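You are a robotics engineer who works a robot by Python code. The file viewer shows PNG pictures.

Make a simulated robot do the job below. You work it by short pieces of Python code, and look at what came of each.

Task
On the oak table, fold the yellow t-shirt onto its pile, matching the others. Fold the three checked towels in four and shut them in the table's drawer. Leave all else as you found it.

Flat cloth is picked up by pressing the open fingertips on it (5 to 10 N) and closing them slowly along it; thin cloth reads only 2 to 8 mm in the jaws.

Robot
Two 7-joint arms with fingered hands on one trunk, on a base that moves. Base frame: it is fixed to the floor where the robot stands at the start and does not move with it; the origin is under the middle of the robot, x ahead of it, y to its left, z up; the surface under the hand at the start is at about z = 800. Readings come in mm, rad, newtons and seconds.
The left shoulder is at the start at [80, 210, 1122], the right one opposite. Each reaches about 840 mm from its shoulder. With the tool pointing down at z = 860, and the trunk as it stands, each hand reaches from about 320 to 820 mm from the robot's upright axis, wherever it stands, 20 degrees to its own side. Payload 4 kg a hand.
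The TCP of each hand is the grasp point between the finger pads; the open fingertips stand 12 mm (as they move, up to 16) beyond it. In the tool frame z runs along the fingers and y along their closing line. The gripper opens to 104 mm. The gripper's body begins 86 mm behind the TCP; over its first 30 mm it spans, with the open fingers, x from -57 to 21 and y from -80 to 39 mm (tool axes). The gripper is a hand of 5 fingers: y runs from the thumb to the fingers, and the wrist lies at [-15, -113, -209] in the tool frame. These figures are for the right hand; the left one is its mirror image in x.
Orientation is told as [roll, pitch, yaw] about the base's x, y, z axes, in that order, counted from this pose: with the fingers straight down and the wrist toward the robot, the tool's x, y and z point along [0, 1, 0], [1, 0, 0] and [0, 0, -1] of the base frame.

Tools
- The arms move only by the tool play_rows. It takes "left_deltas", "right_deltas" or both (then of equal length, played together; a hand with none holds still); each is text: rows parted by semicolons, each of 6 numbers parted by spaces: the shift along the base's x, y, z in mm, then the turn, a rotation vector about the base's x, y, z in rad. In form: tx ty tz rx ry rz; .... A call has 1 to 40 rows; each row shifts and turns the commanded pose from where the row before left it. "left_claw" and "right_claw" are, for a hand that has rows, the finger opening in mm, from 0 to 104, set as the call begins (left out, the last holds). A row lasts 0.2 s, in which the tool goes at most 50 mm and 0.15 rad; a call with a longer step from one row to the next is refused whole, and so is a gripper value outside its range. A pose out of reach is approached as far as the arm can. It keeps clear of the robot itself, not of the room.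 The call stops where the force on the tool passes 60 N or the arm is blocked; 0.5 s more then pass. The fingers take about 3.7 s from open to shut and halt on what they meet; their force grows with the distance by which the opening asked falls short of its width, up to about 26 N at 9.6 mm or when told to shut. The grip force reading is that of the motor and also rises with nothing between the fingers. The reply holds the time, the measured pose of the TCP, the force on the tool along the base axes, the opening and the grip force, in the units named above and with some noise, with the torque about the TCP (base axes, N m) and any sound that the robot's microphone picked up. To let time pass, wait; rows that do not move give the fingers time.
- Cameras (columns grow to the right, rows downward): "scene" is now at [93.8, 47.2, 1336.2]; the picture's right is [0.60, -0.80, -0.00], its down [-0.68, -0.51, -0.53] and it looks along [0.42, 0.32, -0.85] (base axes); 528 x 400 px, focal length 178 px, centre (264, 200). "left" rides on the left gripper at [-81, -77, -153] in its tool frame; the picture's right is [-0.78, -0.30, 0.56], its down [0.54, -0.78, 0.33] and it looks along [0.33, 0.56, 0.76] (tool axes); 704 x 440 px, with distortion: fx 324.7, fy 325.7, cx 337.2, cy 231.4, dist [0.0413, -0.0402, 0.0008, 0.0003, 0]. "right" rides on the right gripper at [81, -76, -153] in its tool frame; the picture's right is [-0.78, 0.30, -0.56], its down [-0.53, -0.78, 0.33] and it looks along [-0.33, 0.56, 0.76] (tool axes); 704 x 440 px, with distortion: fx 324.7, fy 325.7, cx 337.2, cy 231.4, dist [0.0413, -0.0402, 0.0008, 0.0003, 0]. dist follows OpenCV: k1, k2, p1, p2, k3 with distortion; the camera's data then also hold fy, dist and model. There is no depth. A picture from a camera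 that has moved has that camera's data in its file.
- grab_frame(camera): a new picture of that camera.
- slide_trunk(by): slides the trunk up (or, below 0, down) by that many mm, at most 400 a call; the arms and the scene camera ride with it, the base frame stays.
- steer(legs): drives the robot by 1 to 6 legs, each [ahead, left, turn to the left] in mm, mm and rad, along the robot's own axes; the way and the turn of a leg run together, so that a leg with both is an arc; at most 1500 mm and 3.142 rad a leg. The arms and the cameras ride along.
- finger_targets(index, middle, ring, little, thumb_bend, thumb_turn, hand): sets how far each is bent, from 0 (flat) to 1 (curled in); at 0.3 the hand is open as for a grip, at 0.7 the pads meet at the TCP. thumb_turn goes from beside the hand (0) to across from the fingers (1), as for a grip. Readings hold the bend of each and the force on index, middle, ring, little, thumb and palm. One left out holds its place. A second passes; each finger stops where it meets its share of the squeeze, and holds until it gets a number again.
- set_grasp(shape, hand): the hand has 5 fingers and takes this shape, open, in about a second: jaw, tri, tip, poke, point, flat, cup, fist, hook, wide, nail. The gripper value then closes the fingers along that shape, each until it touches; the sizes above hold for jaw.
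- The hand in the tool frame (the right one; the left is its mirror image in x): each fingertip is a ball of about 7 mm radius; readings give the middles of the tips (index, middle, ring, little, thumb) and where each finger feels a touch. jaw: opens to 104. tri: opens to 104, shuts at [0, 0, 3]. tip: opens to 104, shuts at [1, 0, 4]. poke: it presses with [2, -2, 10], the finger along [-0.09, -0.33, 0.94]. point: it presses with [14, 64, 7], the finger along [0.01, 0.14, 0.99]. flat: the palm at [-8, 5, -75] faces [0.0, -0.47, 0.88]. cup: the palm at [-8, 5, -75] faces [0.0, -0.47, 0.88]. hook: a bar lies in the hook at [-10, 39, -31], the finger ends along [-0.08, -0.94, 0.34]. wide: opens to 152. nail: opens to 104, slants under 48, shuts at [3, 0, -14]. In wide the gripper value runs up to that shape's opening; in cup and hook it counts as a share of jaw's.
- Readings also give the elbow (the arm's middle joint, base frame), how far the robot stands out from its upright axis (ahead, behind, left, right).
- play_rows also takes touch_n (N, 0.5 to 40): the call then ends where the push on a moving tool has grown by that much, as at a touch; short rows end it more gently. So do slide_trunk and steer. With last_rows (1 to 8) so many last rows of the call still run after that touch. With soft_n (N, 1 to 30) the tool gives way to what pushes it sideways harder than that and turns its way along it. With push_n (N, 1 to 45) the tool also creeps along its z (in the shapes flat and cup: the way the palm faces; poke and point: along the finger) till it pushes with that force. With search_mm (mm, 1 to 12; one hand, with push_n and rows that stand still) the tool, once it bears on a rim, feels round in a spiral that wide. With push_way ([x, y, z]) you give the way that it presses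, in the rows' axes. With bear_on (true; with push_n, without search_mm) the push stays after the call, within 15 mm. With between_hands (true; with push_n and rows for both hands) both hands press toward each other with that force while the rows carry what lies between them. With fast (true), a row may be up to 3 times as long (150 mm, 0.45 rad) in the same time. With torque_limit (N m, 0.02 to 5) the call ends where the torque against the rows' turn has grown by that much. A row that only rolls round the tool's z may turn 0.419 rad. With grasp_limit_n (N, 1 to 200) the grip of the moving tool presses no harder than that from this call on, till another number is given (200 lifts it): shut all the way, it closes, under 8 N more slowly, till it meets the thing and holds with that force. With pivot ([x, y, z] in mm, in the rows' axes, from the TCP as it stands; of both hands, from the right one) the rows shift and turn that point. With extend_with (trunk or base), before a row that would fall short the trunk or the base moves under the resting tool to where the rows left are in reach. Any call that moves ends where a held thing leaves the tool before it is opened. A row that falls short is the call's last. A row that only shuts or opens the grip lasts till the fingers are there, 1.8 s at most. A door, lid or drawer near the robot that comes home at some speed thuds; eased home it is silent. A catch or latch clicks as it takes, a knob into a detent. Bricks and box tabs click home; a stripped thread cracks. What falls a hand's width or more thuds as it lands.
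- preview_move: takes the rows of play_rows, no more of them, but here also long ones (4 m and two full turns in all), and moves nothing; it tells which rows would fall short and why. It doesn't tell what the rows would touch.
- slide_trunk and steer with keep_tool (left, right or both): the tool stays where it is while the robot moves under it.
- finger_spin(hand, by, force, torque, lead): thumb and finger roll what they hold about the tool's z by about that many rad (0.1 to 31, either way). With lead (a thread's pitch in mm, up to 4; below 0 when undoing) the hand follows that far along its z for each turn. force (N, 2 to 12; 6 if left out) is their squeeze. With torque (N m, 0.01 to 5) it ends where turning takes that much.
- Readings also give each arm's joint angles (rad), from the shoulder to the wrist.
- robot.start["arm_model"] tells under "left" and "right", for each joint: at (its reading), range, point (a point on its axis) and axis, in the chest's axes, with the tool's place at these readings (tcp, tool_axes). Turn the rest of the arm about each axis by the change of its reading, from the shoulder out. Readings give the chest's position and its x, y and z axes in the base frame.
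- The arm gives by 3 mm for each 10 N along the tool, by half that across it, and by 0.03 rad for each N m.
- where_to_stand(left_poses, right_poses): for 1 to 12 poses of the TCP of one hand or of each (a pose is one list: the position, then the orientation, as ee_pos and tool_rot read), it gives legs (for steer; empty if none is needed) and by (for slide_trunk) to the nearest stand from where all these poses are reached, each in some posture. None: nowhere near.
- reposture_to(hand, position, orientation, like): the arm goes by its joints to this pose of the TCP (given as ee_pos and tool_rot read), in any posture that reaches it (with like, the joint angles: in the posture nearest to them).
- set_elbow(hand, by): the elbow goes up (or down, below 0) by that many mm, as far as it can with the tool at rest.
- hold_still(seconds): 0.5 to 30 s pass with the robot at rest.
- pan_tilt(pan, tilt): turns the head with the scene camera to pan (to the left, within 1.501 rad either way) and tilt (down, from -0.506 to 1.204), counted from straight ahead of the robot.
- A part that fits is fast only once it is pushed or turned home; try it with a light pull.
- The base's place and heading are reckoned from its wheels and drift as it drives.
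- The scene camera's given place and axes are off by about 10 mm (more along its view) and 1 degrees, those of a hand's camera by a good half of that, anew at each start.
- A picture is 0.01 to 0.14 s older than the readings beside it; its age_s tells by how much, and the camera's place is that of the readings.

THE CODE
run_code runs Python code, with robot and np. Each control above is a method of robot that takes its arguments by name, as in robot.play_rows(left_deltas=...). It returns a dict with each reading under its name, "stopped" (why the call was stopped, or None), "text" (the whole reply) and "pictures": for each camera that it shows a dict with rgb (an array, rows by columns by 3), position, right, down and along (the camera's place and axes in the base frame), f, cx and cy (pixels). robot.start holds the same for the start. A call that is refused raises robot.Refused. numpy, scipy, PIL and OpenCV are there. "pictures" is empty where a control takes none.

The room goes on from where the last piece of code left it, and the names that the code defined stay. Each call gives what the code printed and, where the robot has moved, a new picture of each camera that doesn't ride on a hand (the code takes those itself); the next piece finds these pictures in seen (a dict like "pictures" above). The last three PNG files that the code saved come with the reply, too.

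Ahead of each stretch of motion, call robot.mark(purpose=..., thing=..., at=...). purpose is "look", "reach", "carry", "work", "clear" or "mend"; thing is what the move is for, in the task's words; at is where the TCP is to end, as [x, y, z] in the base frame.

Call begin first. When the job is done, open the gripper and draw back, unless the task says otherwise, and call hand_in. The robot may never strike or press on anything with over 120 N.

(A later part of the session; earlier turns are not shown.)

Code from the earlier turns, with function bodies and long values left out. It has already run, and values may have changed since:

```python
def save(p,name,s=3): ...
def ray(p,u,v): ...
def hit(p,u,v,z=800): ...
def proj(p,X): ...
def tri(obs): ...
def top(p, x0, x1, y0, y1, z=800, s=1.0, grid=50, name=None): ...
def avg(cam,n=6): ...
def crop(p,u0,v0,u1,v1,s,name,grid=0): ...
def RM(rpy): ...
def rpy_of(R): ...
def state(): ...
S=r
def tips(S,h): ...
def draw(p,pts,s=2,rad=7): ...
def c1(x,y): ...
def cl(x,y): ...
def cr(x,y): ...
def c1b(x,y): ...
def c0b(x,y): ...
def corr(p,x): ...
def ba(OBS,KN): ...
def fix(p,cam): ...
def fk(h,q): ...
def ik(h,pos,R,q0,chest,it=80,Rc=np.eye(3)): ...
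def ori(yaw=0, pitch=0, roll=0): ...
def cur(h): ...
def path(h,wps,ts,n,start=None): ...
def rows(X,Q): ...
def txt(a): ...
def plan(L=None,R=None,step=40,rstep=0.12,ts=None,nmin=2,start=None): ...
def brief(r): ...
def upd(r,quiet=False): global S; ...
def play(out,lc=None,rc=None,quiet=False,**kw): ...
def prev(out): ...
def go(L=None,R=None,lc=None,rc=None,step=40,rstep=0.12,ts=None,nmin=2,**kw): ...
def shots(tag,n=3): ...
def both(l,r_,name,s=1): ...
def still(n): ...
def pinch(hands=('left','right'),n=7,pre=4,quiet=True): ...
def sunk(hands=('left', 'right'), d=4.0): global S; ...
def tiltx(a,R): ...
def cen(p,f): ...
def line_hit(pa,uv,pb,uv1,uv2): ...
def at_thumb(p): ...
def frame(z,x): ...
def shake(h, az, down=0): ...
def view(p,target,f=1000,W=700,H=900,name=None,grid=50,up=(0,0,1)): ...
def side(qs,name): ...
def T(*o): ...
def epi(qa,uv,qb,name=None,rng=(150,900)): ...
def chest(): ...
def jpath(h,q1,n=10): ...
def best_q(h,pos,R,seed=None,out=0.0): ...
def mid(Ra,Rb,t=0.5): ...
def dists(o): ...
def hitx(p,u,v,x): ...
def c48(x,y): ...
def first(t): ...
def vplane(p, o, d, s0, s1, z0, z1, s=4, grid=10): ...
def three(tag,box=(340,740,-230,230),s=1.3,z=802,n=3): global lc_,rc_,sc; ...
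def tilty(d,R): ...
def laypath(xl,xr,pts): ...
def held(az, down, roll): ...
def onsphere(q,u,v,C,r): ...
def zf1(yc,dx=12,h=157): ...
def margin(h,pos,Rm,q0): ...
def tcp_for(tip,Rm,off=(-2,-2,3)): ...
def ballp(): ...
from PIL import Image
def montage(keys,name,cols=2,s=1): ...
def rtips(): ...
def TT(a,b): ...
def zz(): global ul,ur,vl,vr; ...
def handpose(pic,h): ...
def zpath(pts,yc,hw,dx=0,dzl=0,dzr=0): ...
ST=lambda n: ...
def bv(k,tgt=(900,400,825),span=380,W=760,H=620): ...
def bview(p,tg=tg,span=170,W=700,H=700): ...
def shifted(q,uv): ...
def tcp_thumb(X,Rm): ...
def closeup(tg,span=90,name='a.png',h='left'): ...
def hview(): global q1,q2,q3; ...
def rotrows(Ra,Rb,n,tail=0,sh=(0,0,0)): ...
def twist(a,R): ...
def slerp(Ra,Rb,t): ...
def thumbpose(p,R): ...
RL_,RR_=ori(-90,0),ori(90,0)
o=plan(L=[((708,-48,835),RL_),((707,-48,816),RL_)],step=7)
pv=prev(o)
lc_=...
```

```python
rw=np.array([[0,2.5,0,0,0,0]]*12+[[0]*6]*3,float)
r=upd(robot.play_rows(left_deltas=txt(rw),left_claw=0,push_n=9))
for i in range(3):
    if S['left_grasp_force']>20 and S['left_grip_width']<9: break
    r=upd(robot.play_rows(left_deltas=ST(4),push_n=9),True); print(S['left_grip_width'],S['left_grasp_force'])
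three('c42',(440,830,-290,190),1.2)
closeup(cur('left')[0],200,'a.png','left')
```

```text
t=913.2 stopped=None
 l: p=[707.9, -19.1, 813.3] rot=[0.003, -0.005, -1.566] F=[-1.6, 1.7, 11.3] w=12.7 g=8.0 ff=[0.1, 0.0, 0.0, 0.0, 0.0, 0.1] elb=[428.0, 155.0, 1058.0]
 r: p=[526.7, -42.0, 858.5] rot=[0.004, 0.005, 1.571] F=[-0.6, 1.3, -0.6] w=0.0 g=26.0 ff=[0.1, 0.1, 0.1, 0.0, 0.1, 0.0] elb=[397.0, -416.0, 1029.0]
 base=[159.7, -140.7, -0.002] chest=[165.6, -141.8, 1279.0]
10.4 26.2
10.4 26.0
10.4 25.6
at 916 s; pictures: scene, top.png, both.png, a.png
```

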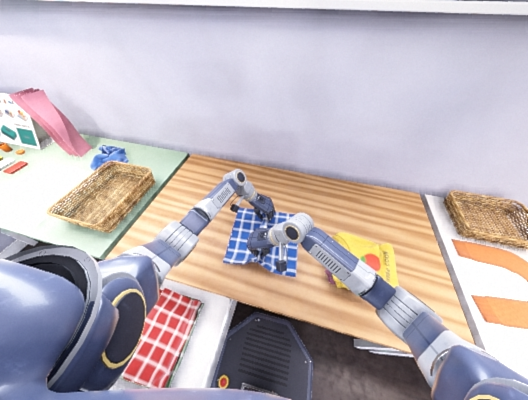

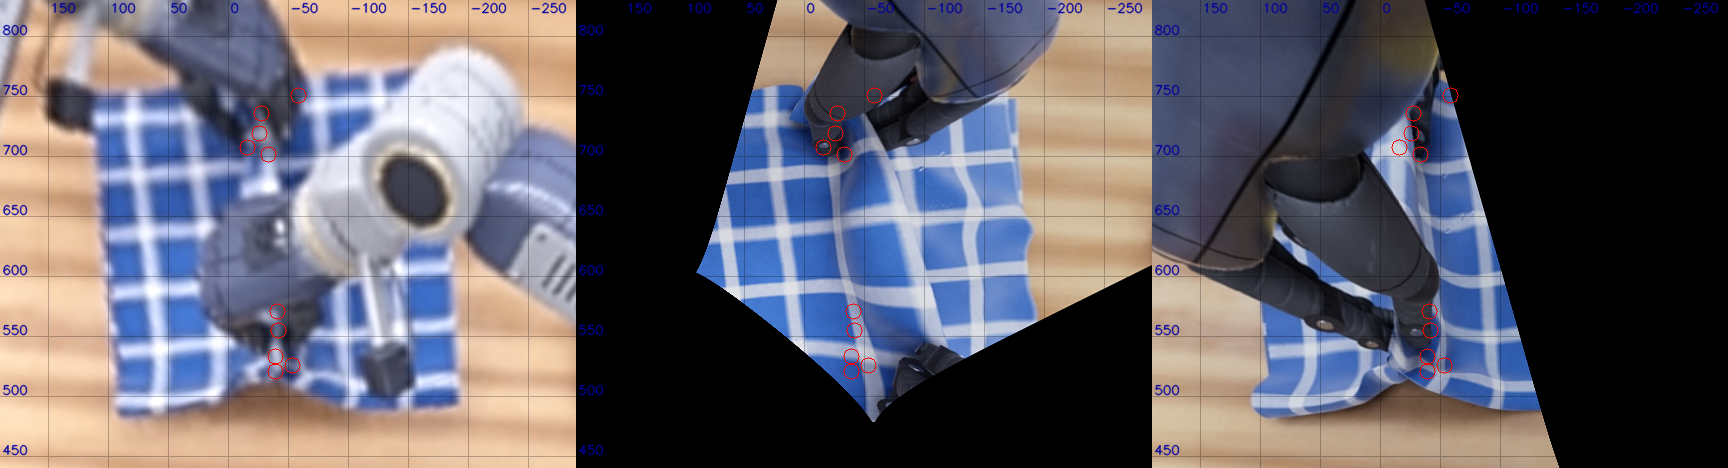

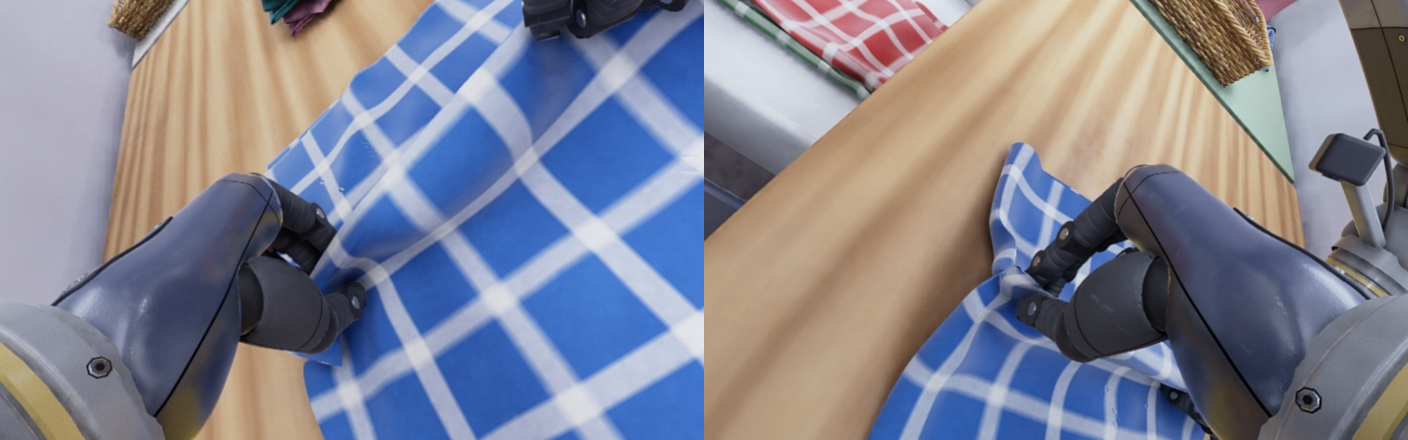

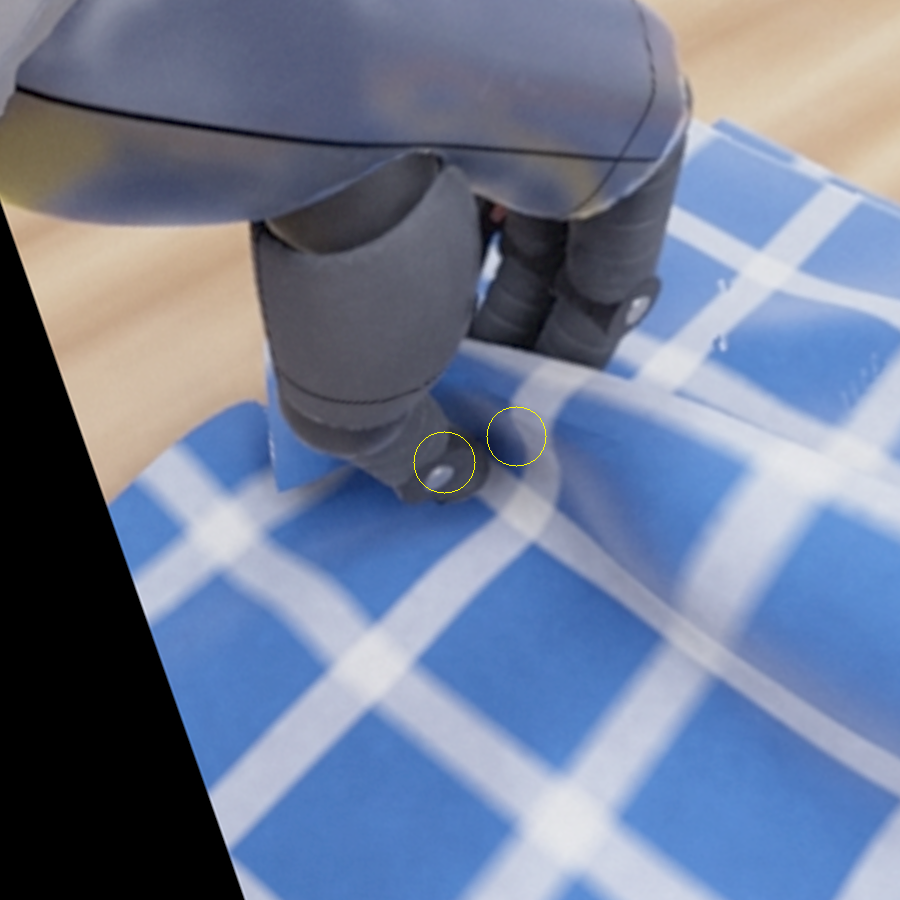

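```python
sunk(('left',),2.5)
robot.mark(purpose='work',thing='blue checked towel',at=[710,-32,1008])
L=[((709,-24,862),RL_),((710,-30,930),RL_),((710,-32,1008),RL_)]
R=[((527,-38,875),RR_),((526,-33,930),RR_),((525,-32,1008),RR_)]
o=plan(L=L,R=R,step=11)
print(dists(o).round(0)); pv=prev(o)
if 'every row is in reach' in pv['text']:
    r=play(o)
    r=upd(robot.hold_still(seconds=0.8),True)
    sc,lc_,rc_=shots('c43',3)
    both(lc_,rc_,'both.png')
    qa=bview(sc,(610,-32,920),380,900,900); Image.fromarray(qa['shown']).save('a.png')
```

```text
[188. 187. 186. 184. 183. 183. 183. 183. 183. 184. 184. 184. 184. 184. 185. 185. 185. 185. 185. 185.]
preview 20 rows: every row is in reach
left fingertips at the last pose, as now bent (base frame): [[703.0, -47.0, 1004.0], [720.0, -40.0, 1003.0], [736.0, -41.0, 1005.0], [752.0, -73.0, 1017.0], [707.0, -29.0, 1005.0]]
right fingertips at the last pose, as now bent (base frame): [[518.0, -30.0, 1004.0], [532.0, -30.0, 1004.0], [553.0, -32.0, 1007.0], [568.0, -31.0, 1020.0], [523.0, -44.0, 1005.0]]
t=920.6 stopped=None
 l: p=[708.9, -31.0, 1005.9] rot=[-0.007, 0.007, -1.567] F=[-2.0, 0.4, 0.4] w=8.7 g=25.6 ff=[0.0, 0.1, 0.0, 0.0, 0.1, 0.0] elb=[461.0, 177.0, 1102.0]
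 r: p=[525.8, -31.7, 1008.2] rot=[0.004, 0.005, 1.569] F=[-1.1, 1.5, -2.3] w=0.0 g=26.2 ff=[0.0, 0.1, 0.0, 0.0, 0.0, 0.1] elb=[464.0, -401.0, 1081.0]
 base=[159.7, -140.7, -0.002] chest=[167.5, -141.2, 1279.2]
at 922 s; pictures: scene, both.png, a.png
```

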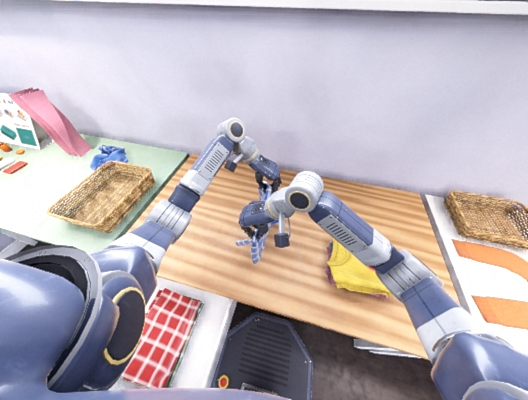

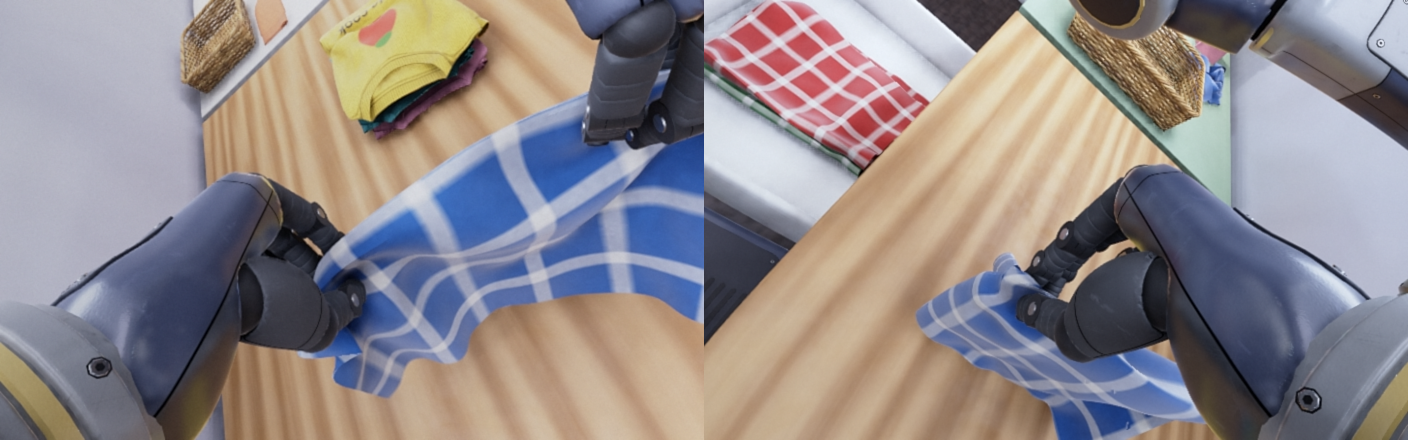

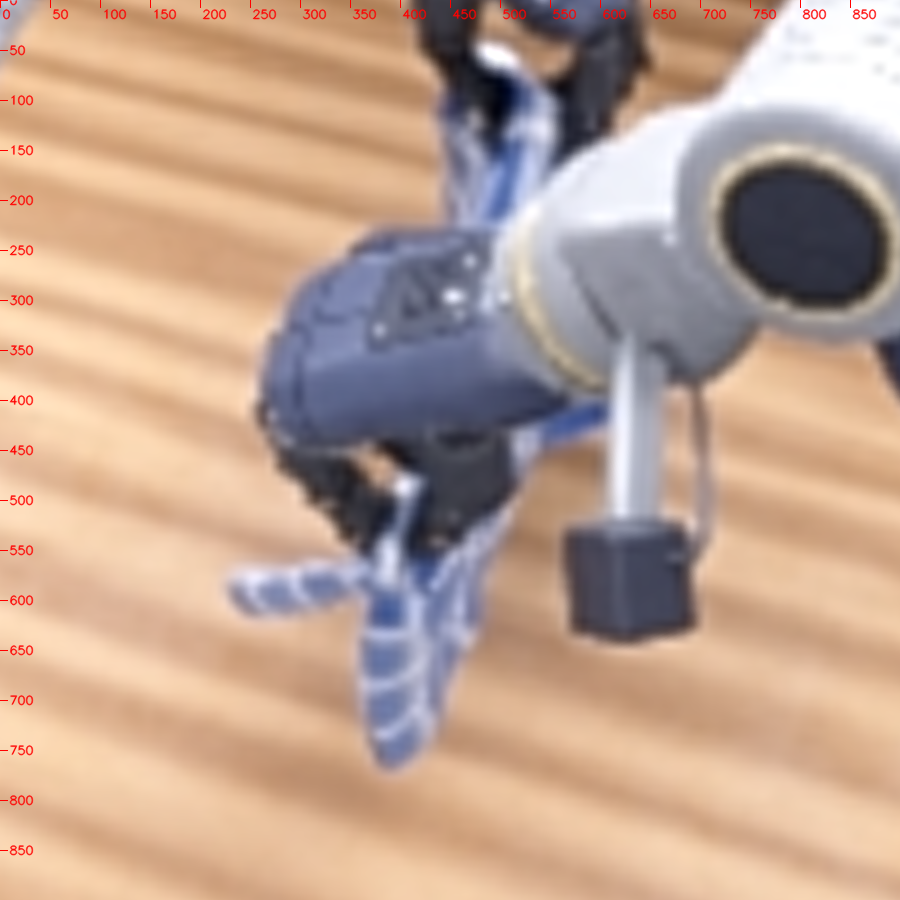

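```python
for (u,v) in [(235,595),(390,765),(605,405)]:
    print((u,v),[hit(qa,u,v,z).round(0).tolist() for z in (830,850,870)])
qb=bview(lc_,(610,-20,930),420,1100,900); qc=bview(rc_,(560,-40,930),380,700,900); side([qb,qc],'sv.png')
print(lc_['position'],rc_['position'],sc['position'])
```

```text
(235, 595) [[560.0, 58.0, 830.0], [552.0, 52.0, 850.0], [543.0, 47.0, 870.0]]
(390, 765) [[500.0, -34.0, 830.0], [493.0, -37.0, 850.0], [487.0, -40.0, 870.0]]
(605, 405) [[706.0, -86.0, 830.0], [693.0, -87.0, 850.0], [681.0, -88.0, 870.0]]
[ 629.669   43.742 1167.257] [ 445.768 -108.127 1160.343] [ 283.397 -120.011 1498.138]
at 922 s; pictures: sv.png
```

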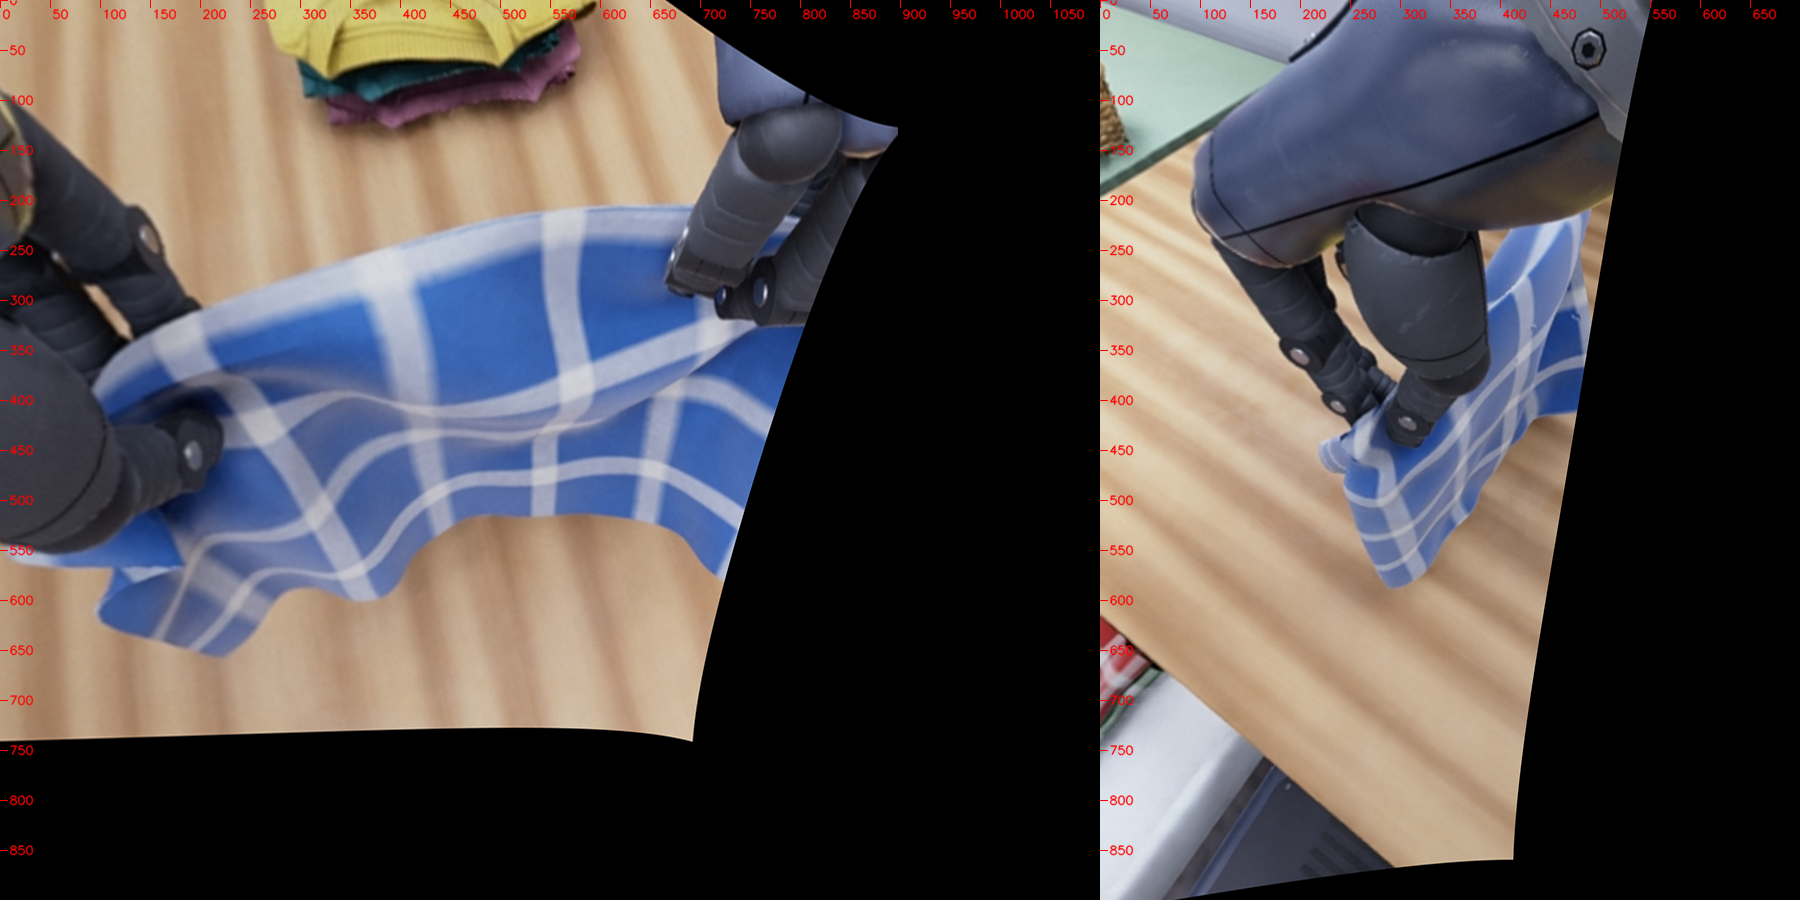

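```python
print([hit(qb,u,v,828).round(0).tolist() for u,v in [(100,610),(225,657),(300,590),(370,600),(470,515),(600,515),(680,535),(725,580)]])
o=plan(L=[((713,-32,1010),tilty(-4,RL_))],R=[((521,-32,1012),tilty(4,RR_))],step=3,rstep=0.03)
pv=prev(o)
if 'every row is in reach' in pv['text']:
    r=play(o)
    r=upd(robot.hold_still(seconds=0.8),True)
    sc,lc_,rc_=shots('c44',3)
    qa=bview(sc,(610,-32,920),380,700,900); qb=bview(lc_,(610,-20,930),420,1100,900); side([qb,qa],'sv.png')
```

```text
[[846.0, -34.0, 828.0], [789.0, 8.0, 828.0], [747.0, -14.0, 828.0], [713.0, 2.0, 828.0], [653.0, -26.0, 828.0], [587.0, -5.0, 828.0], [550.0, 17.0, 828.0], [536.0, 46.0, 828.0]]
preview 3 rows: every row is in reach
left fingertips at the last pose, as now bent (base frame): [[707.0, -48.0, 1008.0], [725.0, -41.0, 1007.0], [740.0, -42.0, 1011.0], [755.0, -74.0, 1025.0], [710.0, -32.0, 1010.0]]
right fingertips at the last pose, as now bent (base frame): [[513.0, -30.0, 1009.0], [527.0, -30.0, 1007.0], [548.0, -32.0, 1009.0], [564.0, -31.0, 1021.0], [518.0, -44.0, 1009.0]]
t=923.6 stopped=None
 l: p=[712.8, -32.5, 1010.3] rot=[0.072, 0.0, -1.576] F=[-2.7, 0.3, -0.2] w=8.7 g=26.2 ff=[0.0, 0.1, 0.0, 0.1, 0.1, 0.0] elb=[455.0, 179.0, 1097.0]
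 r: p=[521.2, -32.3, 1012.3] rot=[0.066, 0.0, 1.571] F=[0.4, 2.3, -1.5] w=0.0 g=26.3 ff=[0.0, 0.0, 0.0, 0.2, 0.1, 0.0] elb=[467.0, -402.0, 1084.0]
 base=[159.7, -140.7, -0.002] chest=[167.5, -141.2, 1279.1]
at 925 s; pictures: scene, sv.png
```

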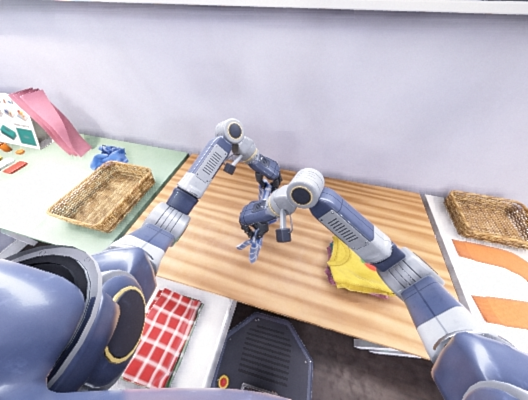

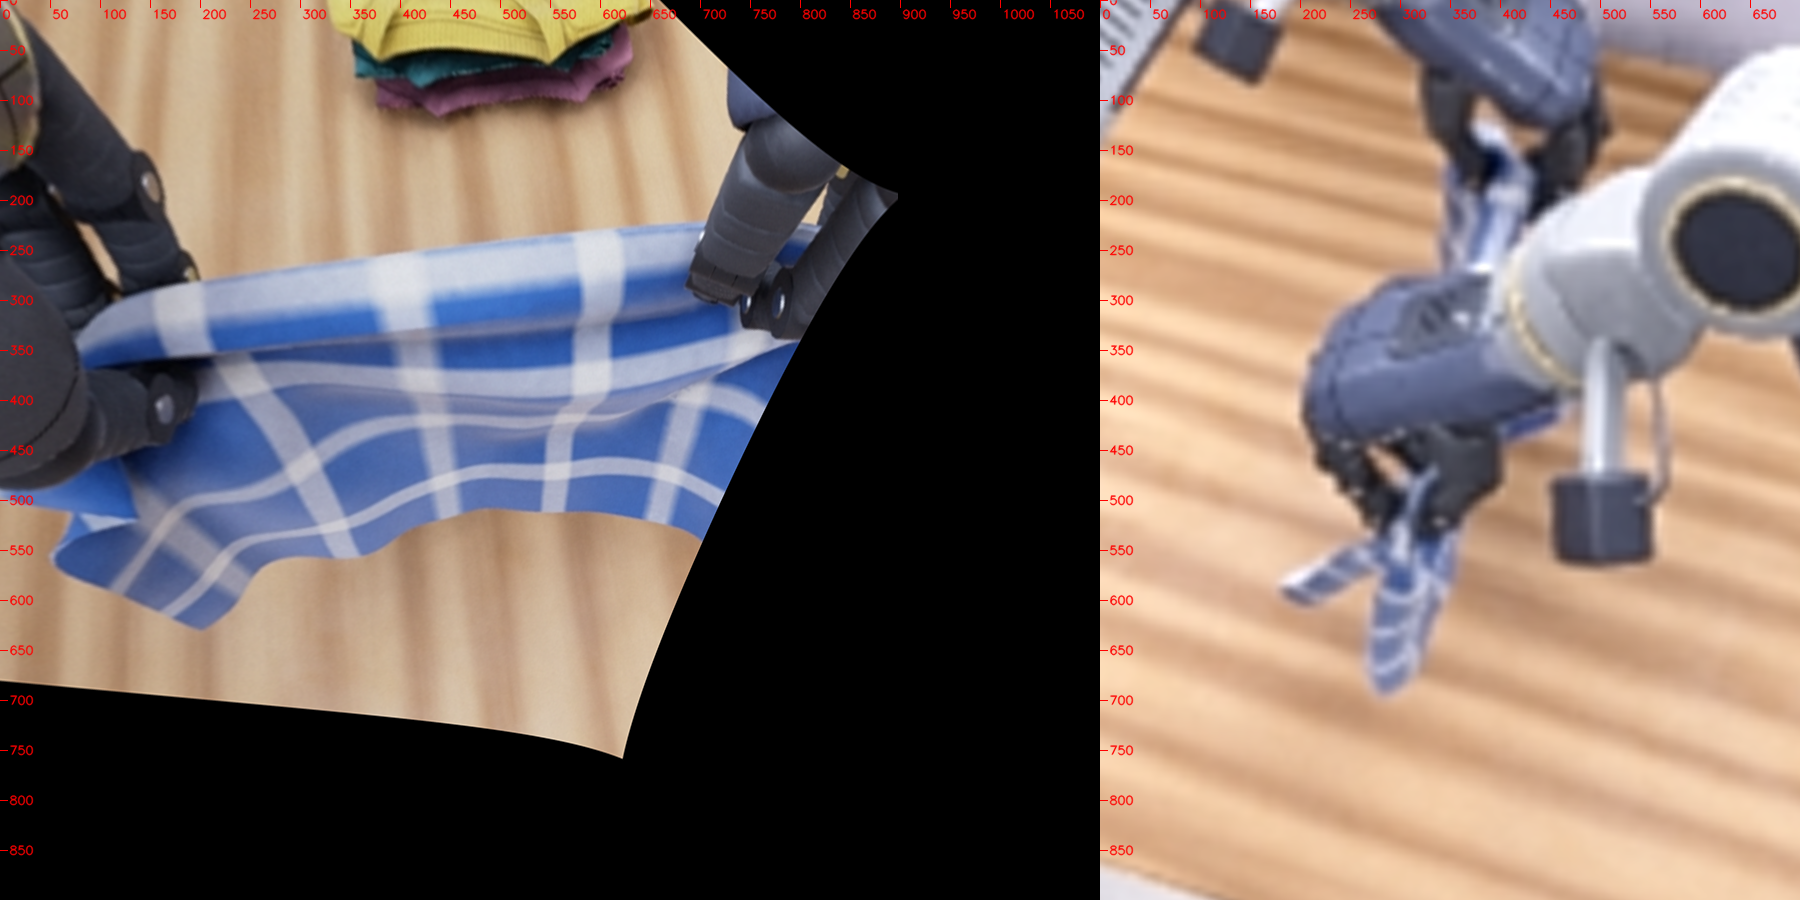

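```python
robot.mark(purpose='carry',thing='blue checked towel',at=[285,355,1010])
r=upd(robot.steer(legs=[[-225,0,0],[-212,380,0]]))
r=upd(robot.hold_still(seconds=0.8),True)
sc,lc_,rc_=shots('c45',3)
ims=[top(p,-50,420,-20,540,668,1.05,50) for p in (sc,lc_,rc_)]
Image.fromarray(np.hstack(ims)).save('top.png'); both(lc_,rc_,'both.png')
print(S['left_grasp_force'],S['right_grasp_force'])
```

```text
t=929.8 stopped=None
 l: p=[261.4, 365.3, 1010.2] rot=[0.07, 0.0, -1.567] F=[-2.4, 0.3, -0.2] w=8.4 g=26.0 ff=[0.0, 0.0, 0.0, 0.1, 0.1, 0.1] elb=[2.0, 574.0, 1097.0]
 r: p=[69.2, 363.5, 1012.1] rot=[0.066, -0.005, 1.581] F=[0.6, 2.7, -0.8] w=0.0 g=26.4 ff=[0.0, 0.1, 0.0, 0.0, 0.0, 0.1] elb=[18.0, -8.0, 1083.0]
 base=[-285.1, 251.8, 0.011] chest=[-283.1, 251.1, 1279.1]
26.2 26.0
at 931 s; pictures: scene, top.png, both.png
```

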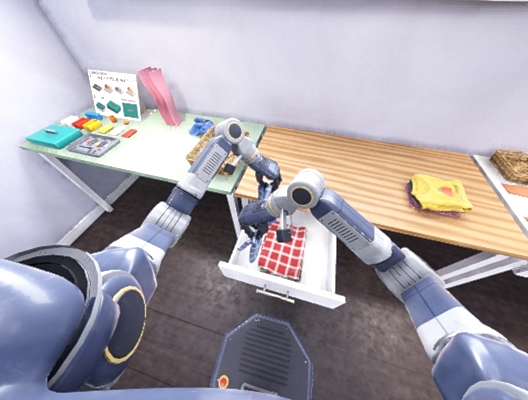

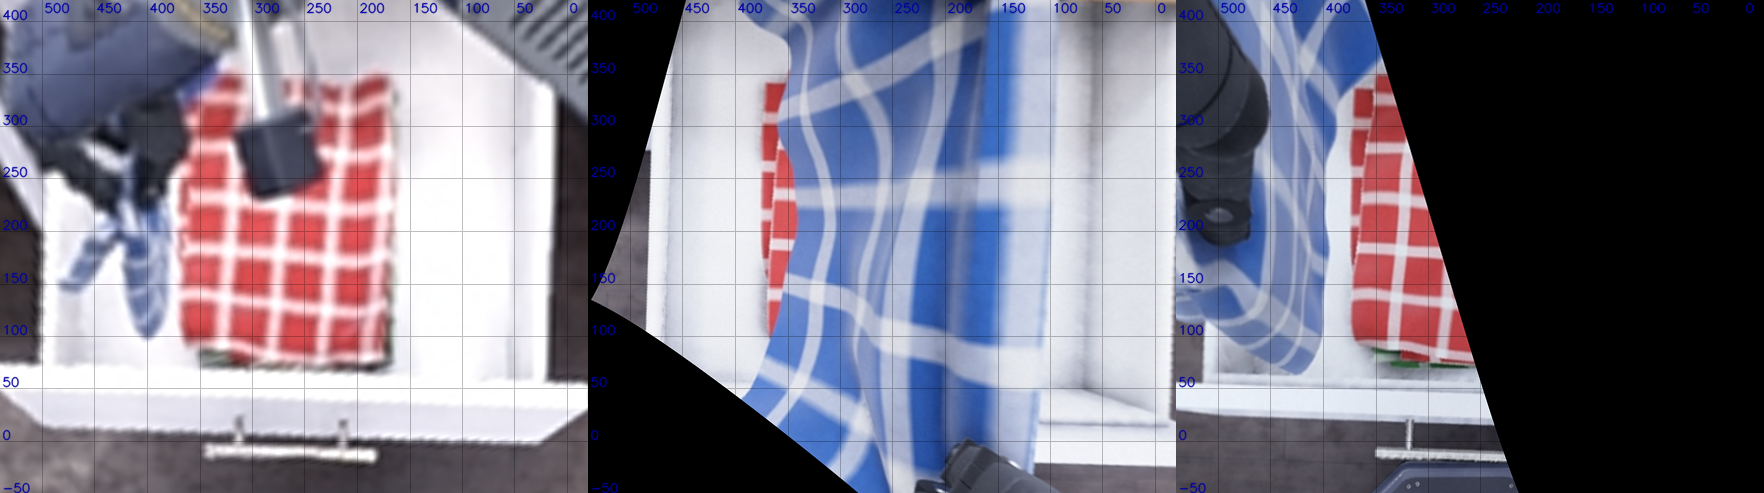

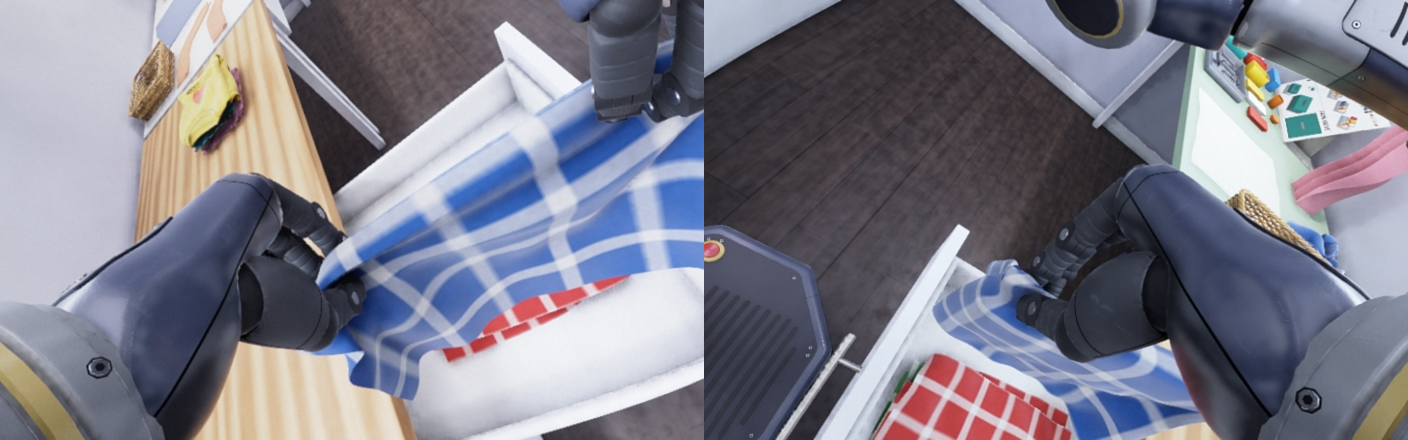

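```python
robot.mark(purpose='carry',thing='blue checked towel',at=[290,215,698])
L,R=laypath(290,98,[(385,992,0,0,1.3)])
o=plan(L=L,R=R,step=9,rstep=0.04)
pv=prev(o)
if 'every row is in reach' in pv['text']:
    r=play(o,quiet=True)
    r=upd(robot.slide_trunk(by=-148))
    sc,lc_,rc_=shots('c46',3)
    both(lc_,rc_,'both.png')
    qa=bview(sc,(190,360,720),420,900,900); Image.fromarray(qa['shown']).save('a.png')
    pts=[(385,810,0,0,1.3),(362,798,3,2,1.3),(332,787,7,4,1.3),(300,770,11,7,1.2),(265,746,15,8,1.1),(240,720,18,10,1),(226,702,20,10,1),(216,699,20,10,1)]
    L,R=laypath(290,98,pts); o=plan(L=L,R=R,step=8,rstep=0.04); pv=prev(o)
```

```text
preview 5 rows: every row is in reach
left fingertips at the last pose, as now bent (base frame): [[284.0, 369.0, 988.0], [302.0, 378.0, 989.0], [316.0, 377.0, 994.0], [331.0, 344.0, 1009.0], [286.0, 385.0, 992.0]]
right fingertips at the last pose, as now bent (base frame): [[90.0, 388.0, 989.0], [104.0, 388.0, 986.0], [125.0, 386.0, 988.0], [142.0, 387.0, 999.0], [95.0, 374.0, 989.0]]
t=935.1 stopped=None
 l: p=[289.2, 385.6, 844.7] rot=[0.112, 0.0, -1.567] F=[-1.1, 0.5, -0.1] w=8.4 g=26.4 ff=[0.1, 0.0, 0.0, 0.0, 0.0, 0.0] elb=[6.0, 576.0, 954.0]
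 r: p=[97.6, 385.5, 844.6] rot=[0.112, -0.005, 1.573] F=[1.0, 1.3, 0.7] w=0.0 g=26.0 ff=[0.0, 0.0, 0.0, 0.0, 0.0, 0.0] elb=[27.0, 11.0, 942.0]
 base=[-285.2, 251.8, 0.009] chest=[-283.6, 250.9, 1130.5]
preview 40 rows: every row is in reach
left fingertips at the last pose, as now bent (base frame): [[284.0, 202.0, 690.0], [302.0, 210.0, 693.0], [317.0, 207.0, 697.0], [332.0, 172.0, 699.0], [287.0, 216.0, 698.0]]
right fingertips at the last pose, as now bent (base frame): [[91.0, 219.0, 695.0], [105.0, 219.0, 693.0], [126.0, 217.0, 695.0], [142.0, 215.0, 707.0], [96.0, 205.0, 694.0]]
at 936 s; pictures: scene, both.png, a.png
```

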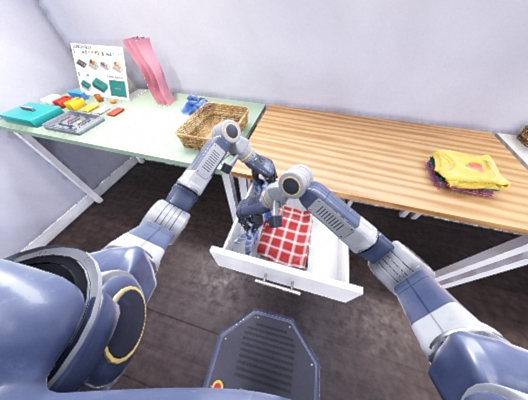

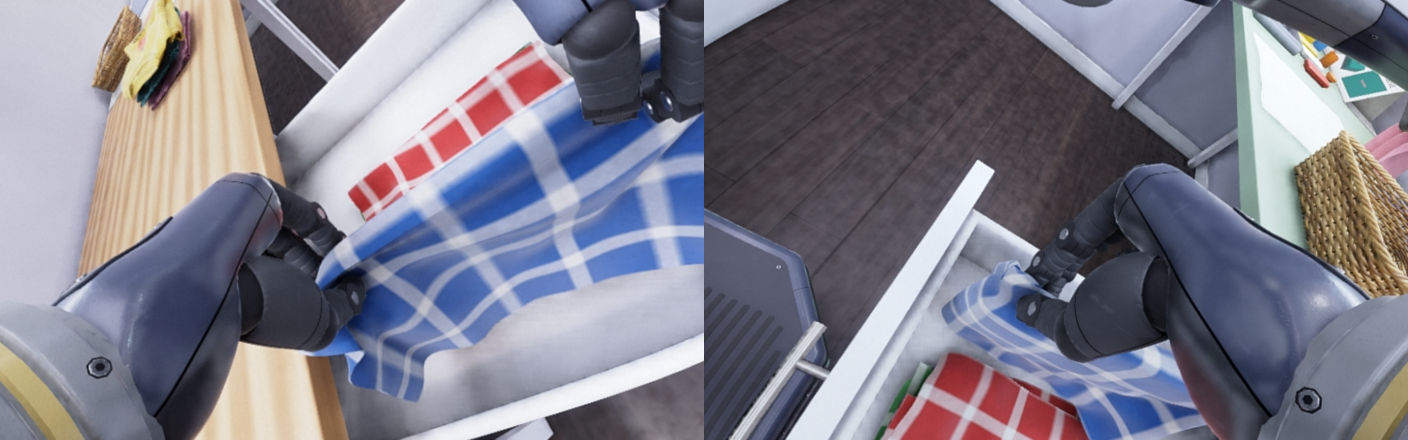

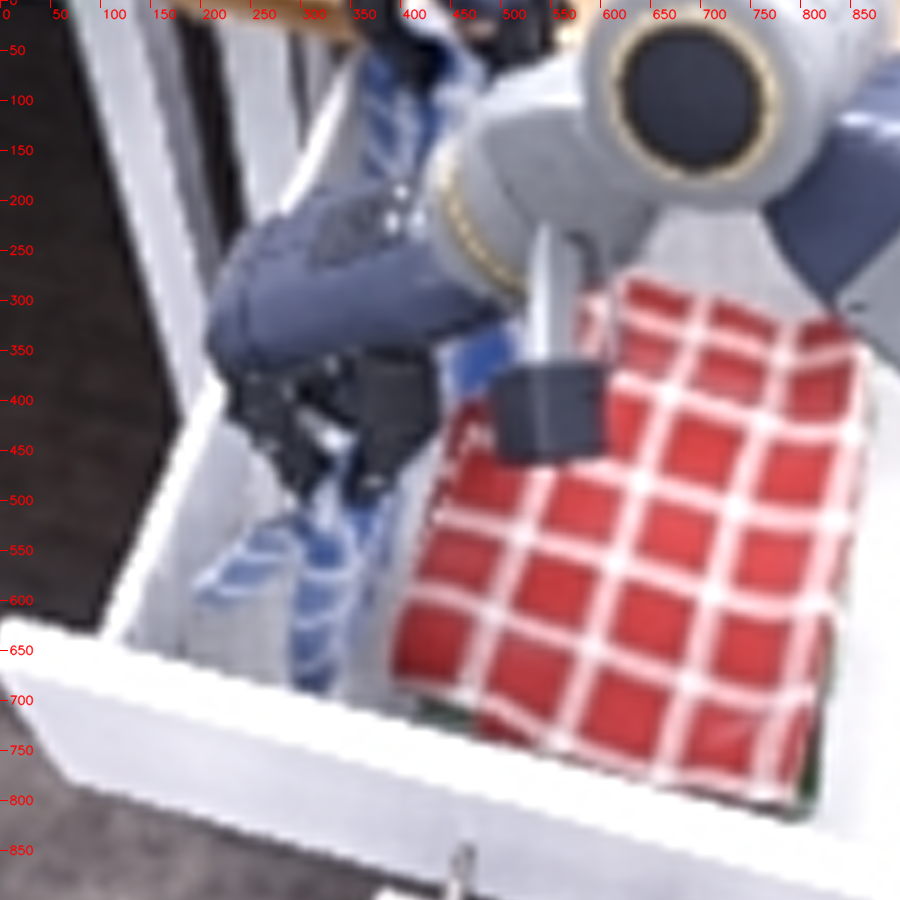

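```python
pts=[(385,816,0,0,1.3),(362,803,3,2,1.3),(332,790,7,4,1.3),(300,772,11,7,1.2),(268,748,15,8,1.1)]
L,R=laypath(290,98,pts); o=plan(L=L,R=R,step=8,rstep=0.04); pv=prev(o)
if 'every row is in reach' in pv['text']:
    r=play(o)
    sc,lc_,rc_=shots('c47',3)
    both(lc_,rc_,'both.png')
    ims=[top(p,20,400,100,500,675,1.5,50) for p in (sc,lc_,rc_)]
    Image.fromarray(np.hstack(ims)).save('top.png')
```

```text
preview 26 rows: every row is in reach
left fingertips at the last pose, as now bent (base frame): [[284.0, 253.0, 740.0], [302.0, 261.0, 743.0], [317.0, 259.0, 747.0], [332.0, 223.0, 752.0], [287.0, 267.0, 747.0]]
right fingertips at the last pose, as now bent (base frame): [[91.0, 270.0, 744.0], [104.0, 271.0, 742.0], [126.0, 268.0, 744.0], [142.0, 268.0, 755.0], [96.0, 256.0, 743.0]]
t=942.7 stopped=None
 l: p=[290.1, 266.9, 747.5] rot=[0.101, 0.258, -1.576] F=[-1.7, 0.8, 0.1] w=8.4 g=26.0 ff=[0.0, 0.0, 0.0, 0.0, 0.0, 0.0] elb=[33.0, 491.0, 955.0]
 r: p=[98.2, 267.7, 747.8] rot=[0.103, -0.131, 1.566] F=[0.3, 2.6, 1.4] w=0.0 g=26.2 ff=[0.1, 0.0, 0.0, 0.1, 0.0, 0.0] elb=[-96.0, -56.0, 868.0]
 base=[-285.2, 251.8, 0.009] chest=[-283.6, 250.0, 1130.8]
at 943 s; pictures: scene, both.png, top.png
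```

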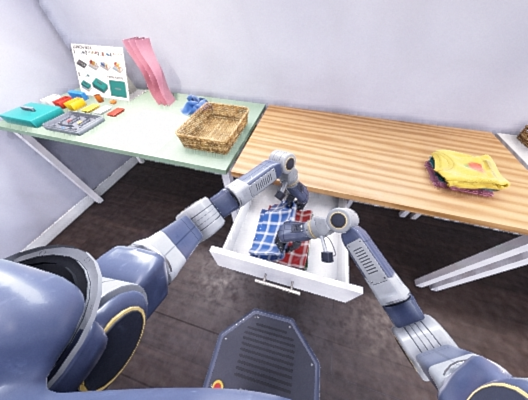

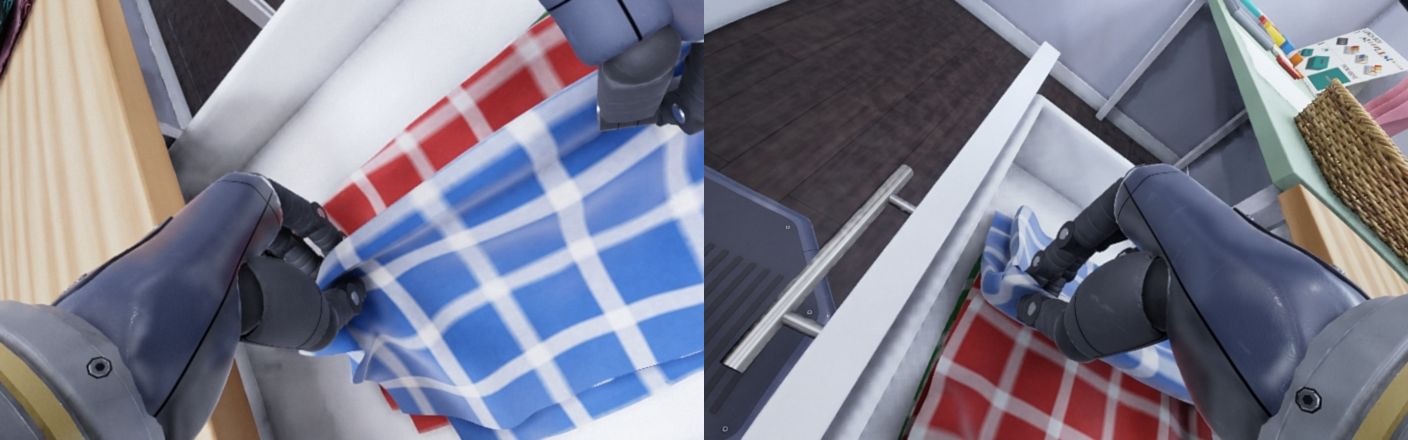

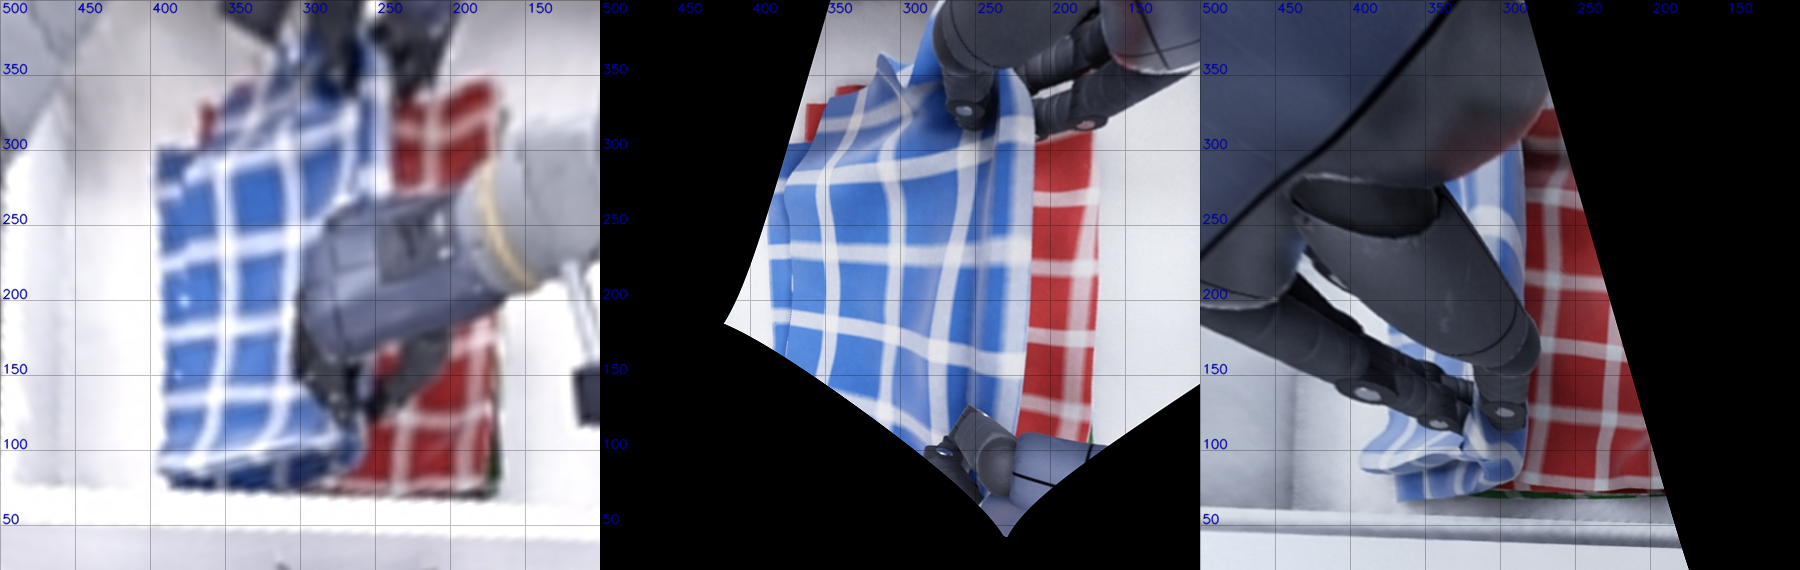

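```python
pts=[(242,722,18,10,1),(227,703,20,10,1),(215,699,20,10,1)]
L,R=laypath(290,98,pts); o=plan(L=L,R=R,step=7,rstep=0.04); pv=prev(o)
if 'every row is in reach' in pv['text']:
    r=play(o)
    sc,lc_,rc_=shots('c48',3)
    both(lc_,rc_,'both.png')
    ims=[top(p,20,400,100,500,680,1.5,50) for p in (sc,lc_,rc_)]
    Image.fromarray(np.hstack(ims)).save('top.png')
```

```text
preview 12 rows: every row is in reach
left fingertips at the last pose, as now bent (base frame): [[284.0, 202.0, 690.0], [302.0, 210.0, 694.0], [317.0, 208.0, 697.0], [332.0, 172.0, 699.0], [286.0, 216.0, 699.0]]
right fingertips at the last pose, as now bent (base frame): [[90.0, 218.0, 696.0], [104.0, 218.0, 693.0], [126.0, 216.0, 695.0], [142.0, 215.0, 707.0], [96.0, 204.0, 694.0]]
t=947.6 stopped=None
 l: p=[290.2, 214.9, 699.1] rot=[0.084, 0.351, -1.569] F=[-2.6, 1.8, 0.1] w=8.4 g=26.1 ff=[0.0, 0.1, 0.0, 0.1, 0.0, 0.0] elb=[44.0, 426.0, 972.0]
 r: p=[97.6, 214.7, 698.6] rot=[0.086, -0.175, 1.573] F=[1.2, 2.5, -0.1] w=0.0 g=26.2 ff=[0.0, 0.0, 0.1, 0.0, 0.0, 0.0] elb=[-144.0, -57.0, 854.0]
 base=[-285.2, 251.8, 0.009] chest=[-283.7, 249.5, 1131.7]
at 948 s; pictures: scene, both.png, top.png
```

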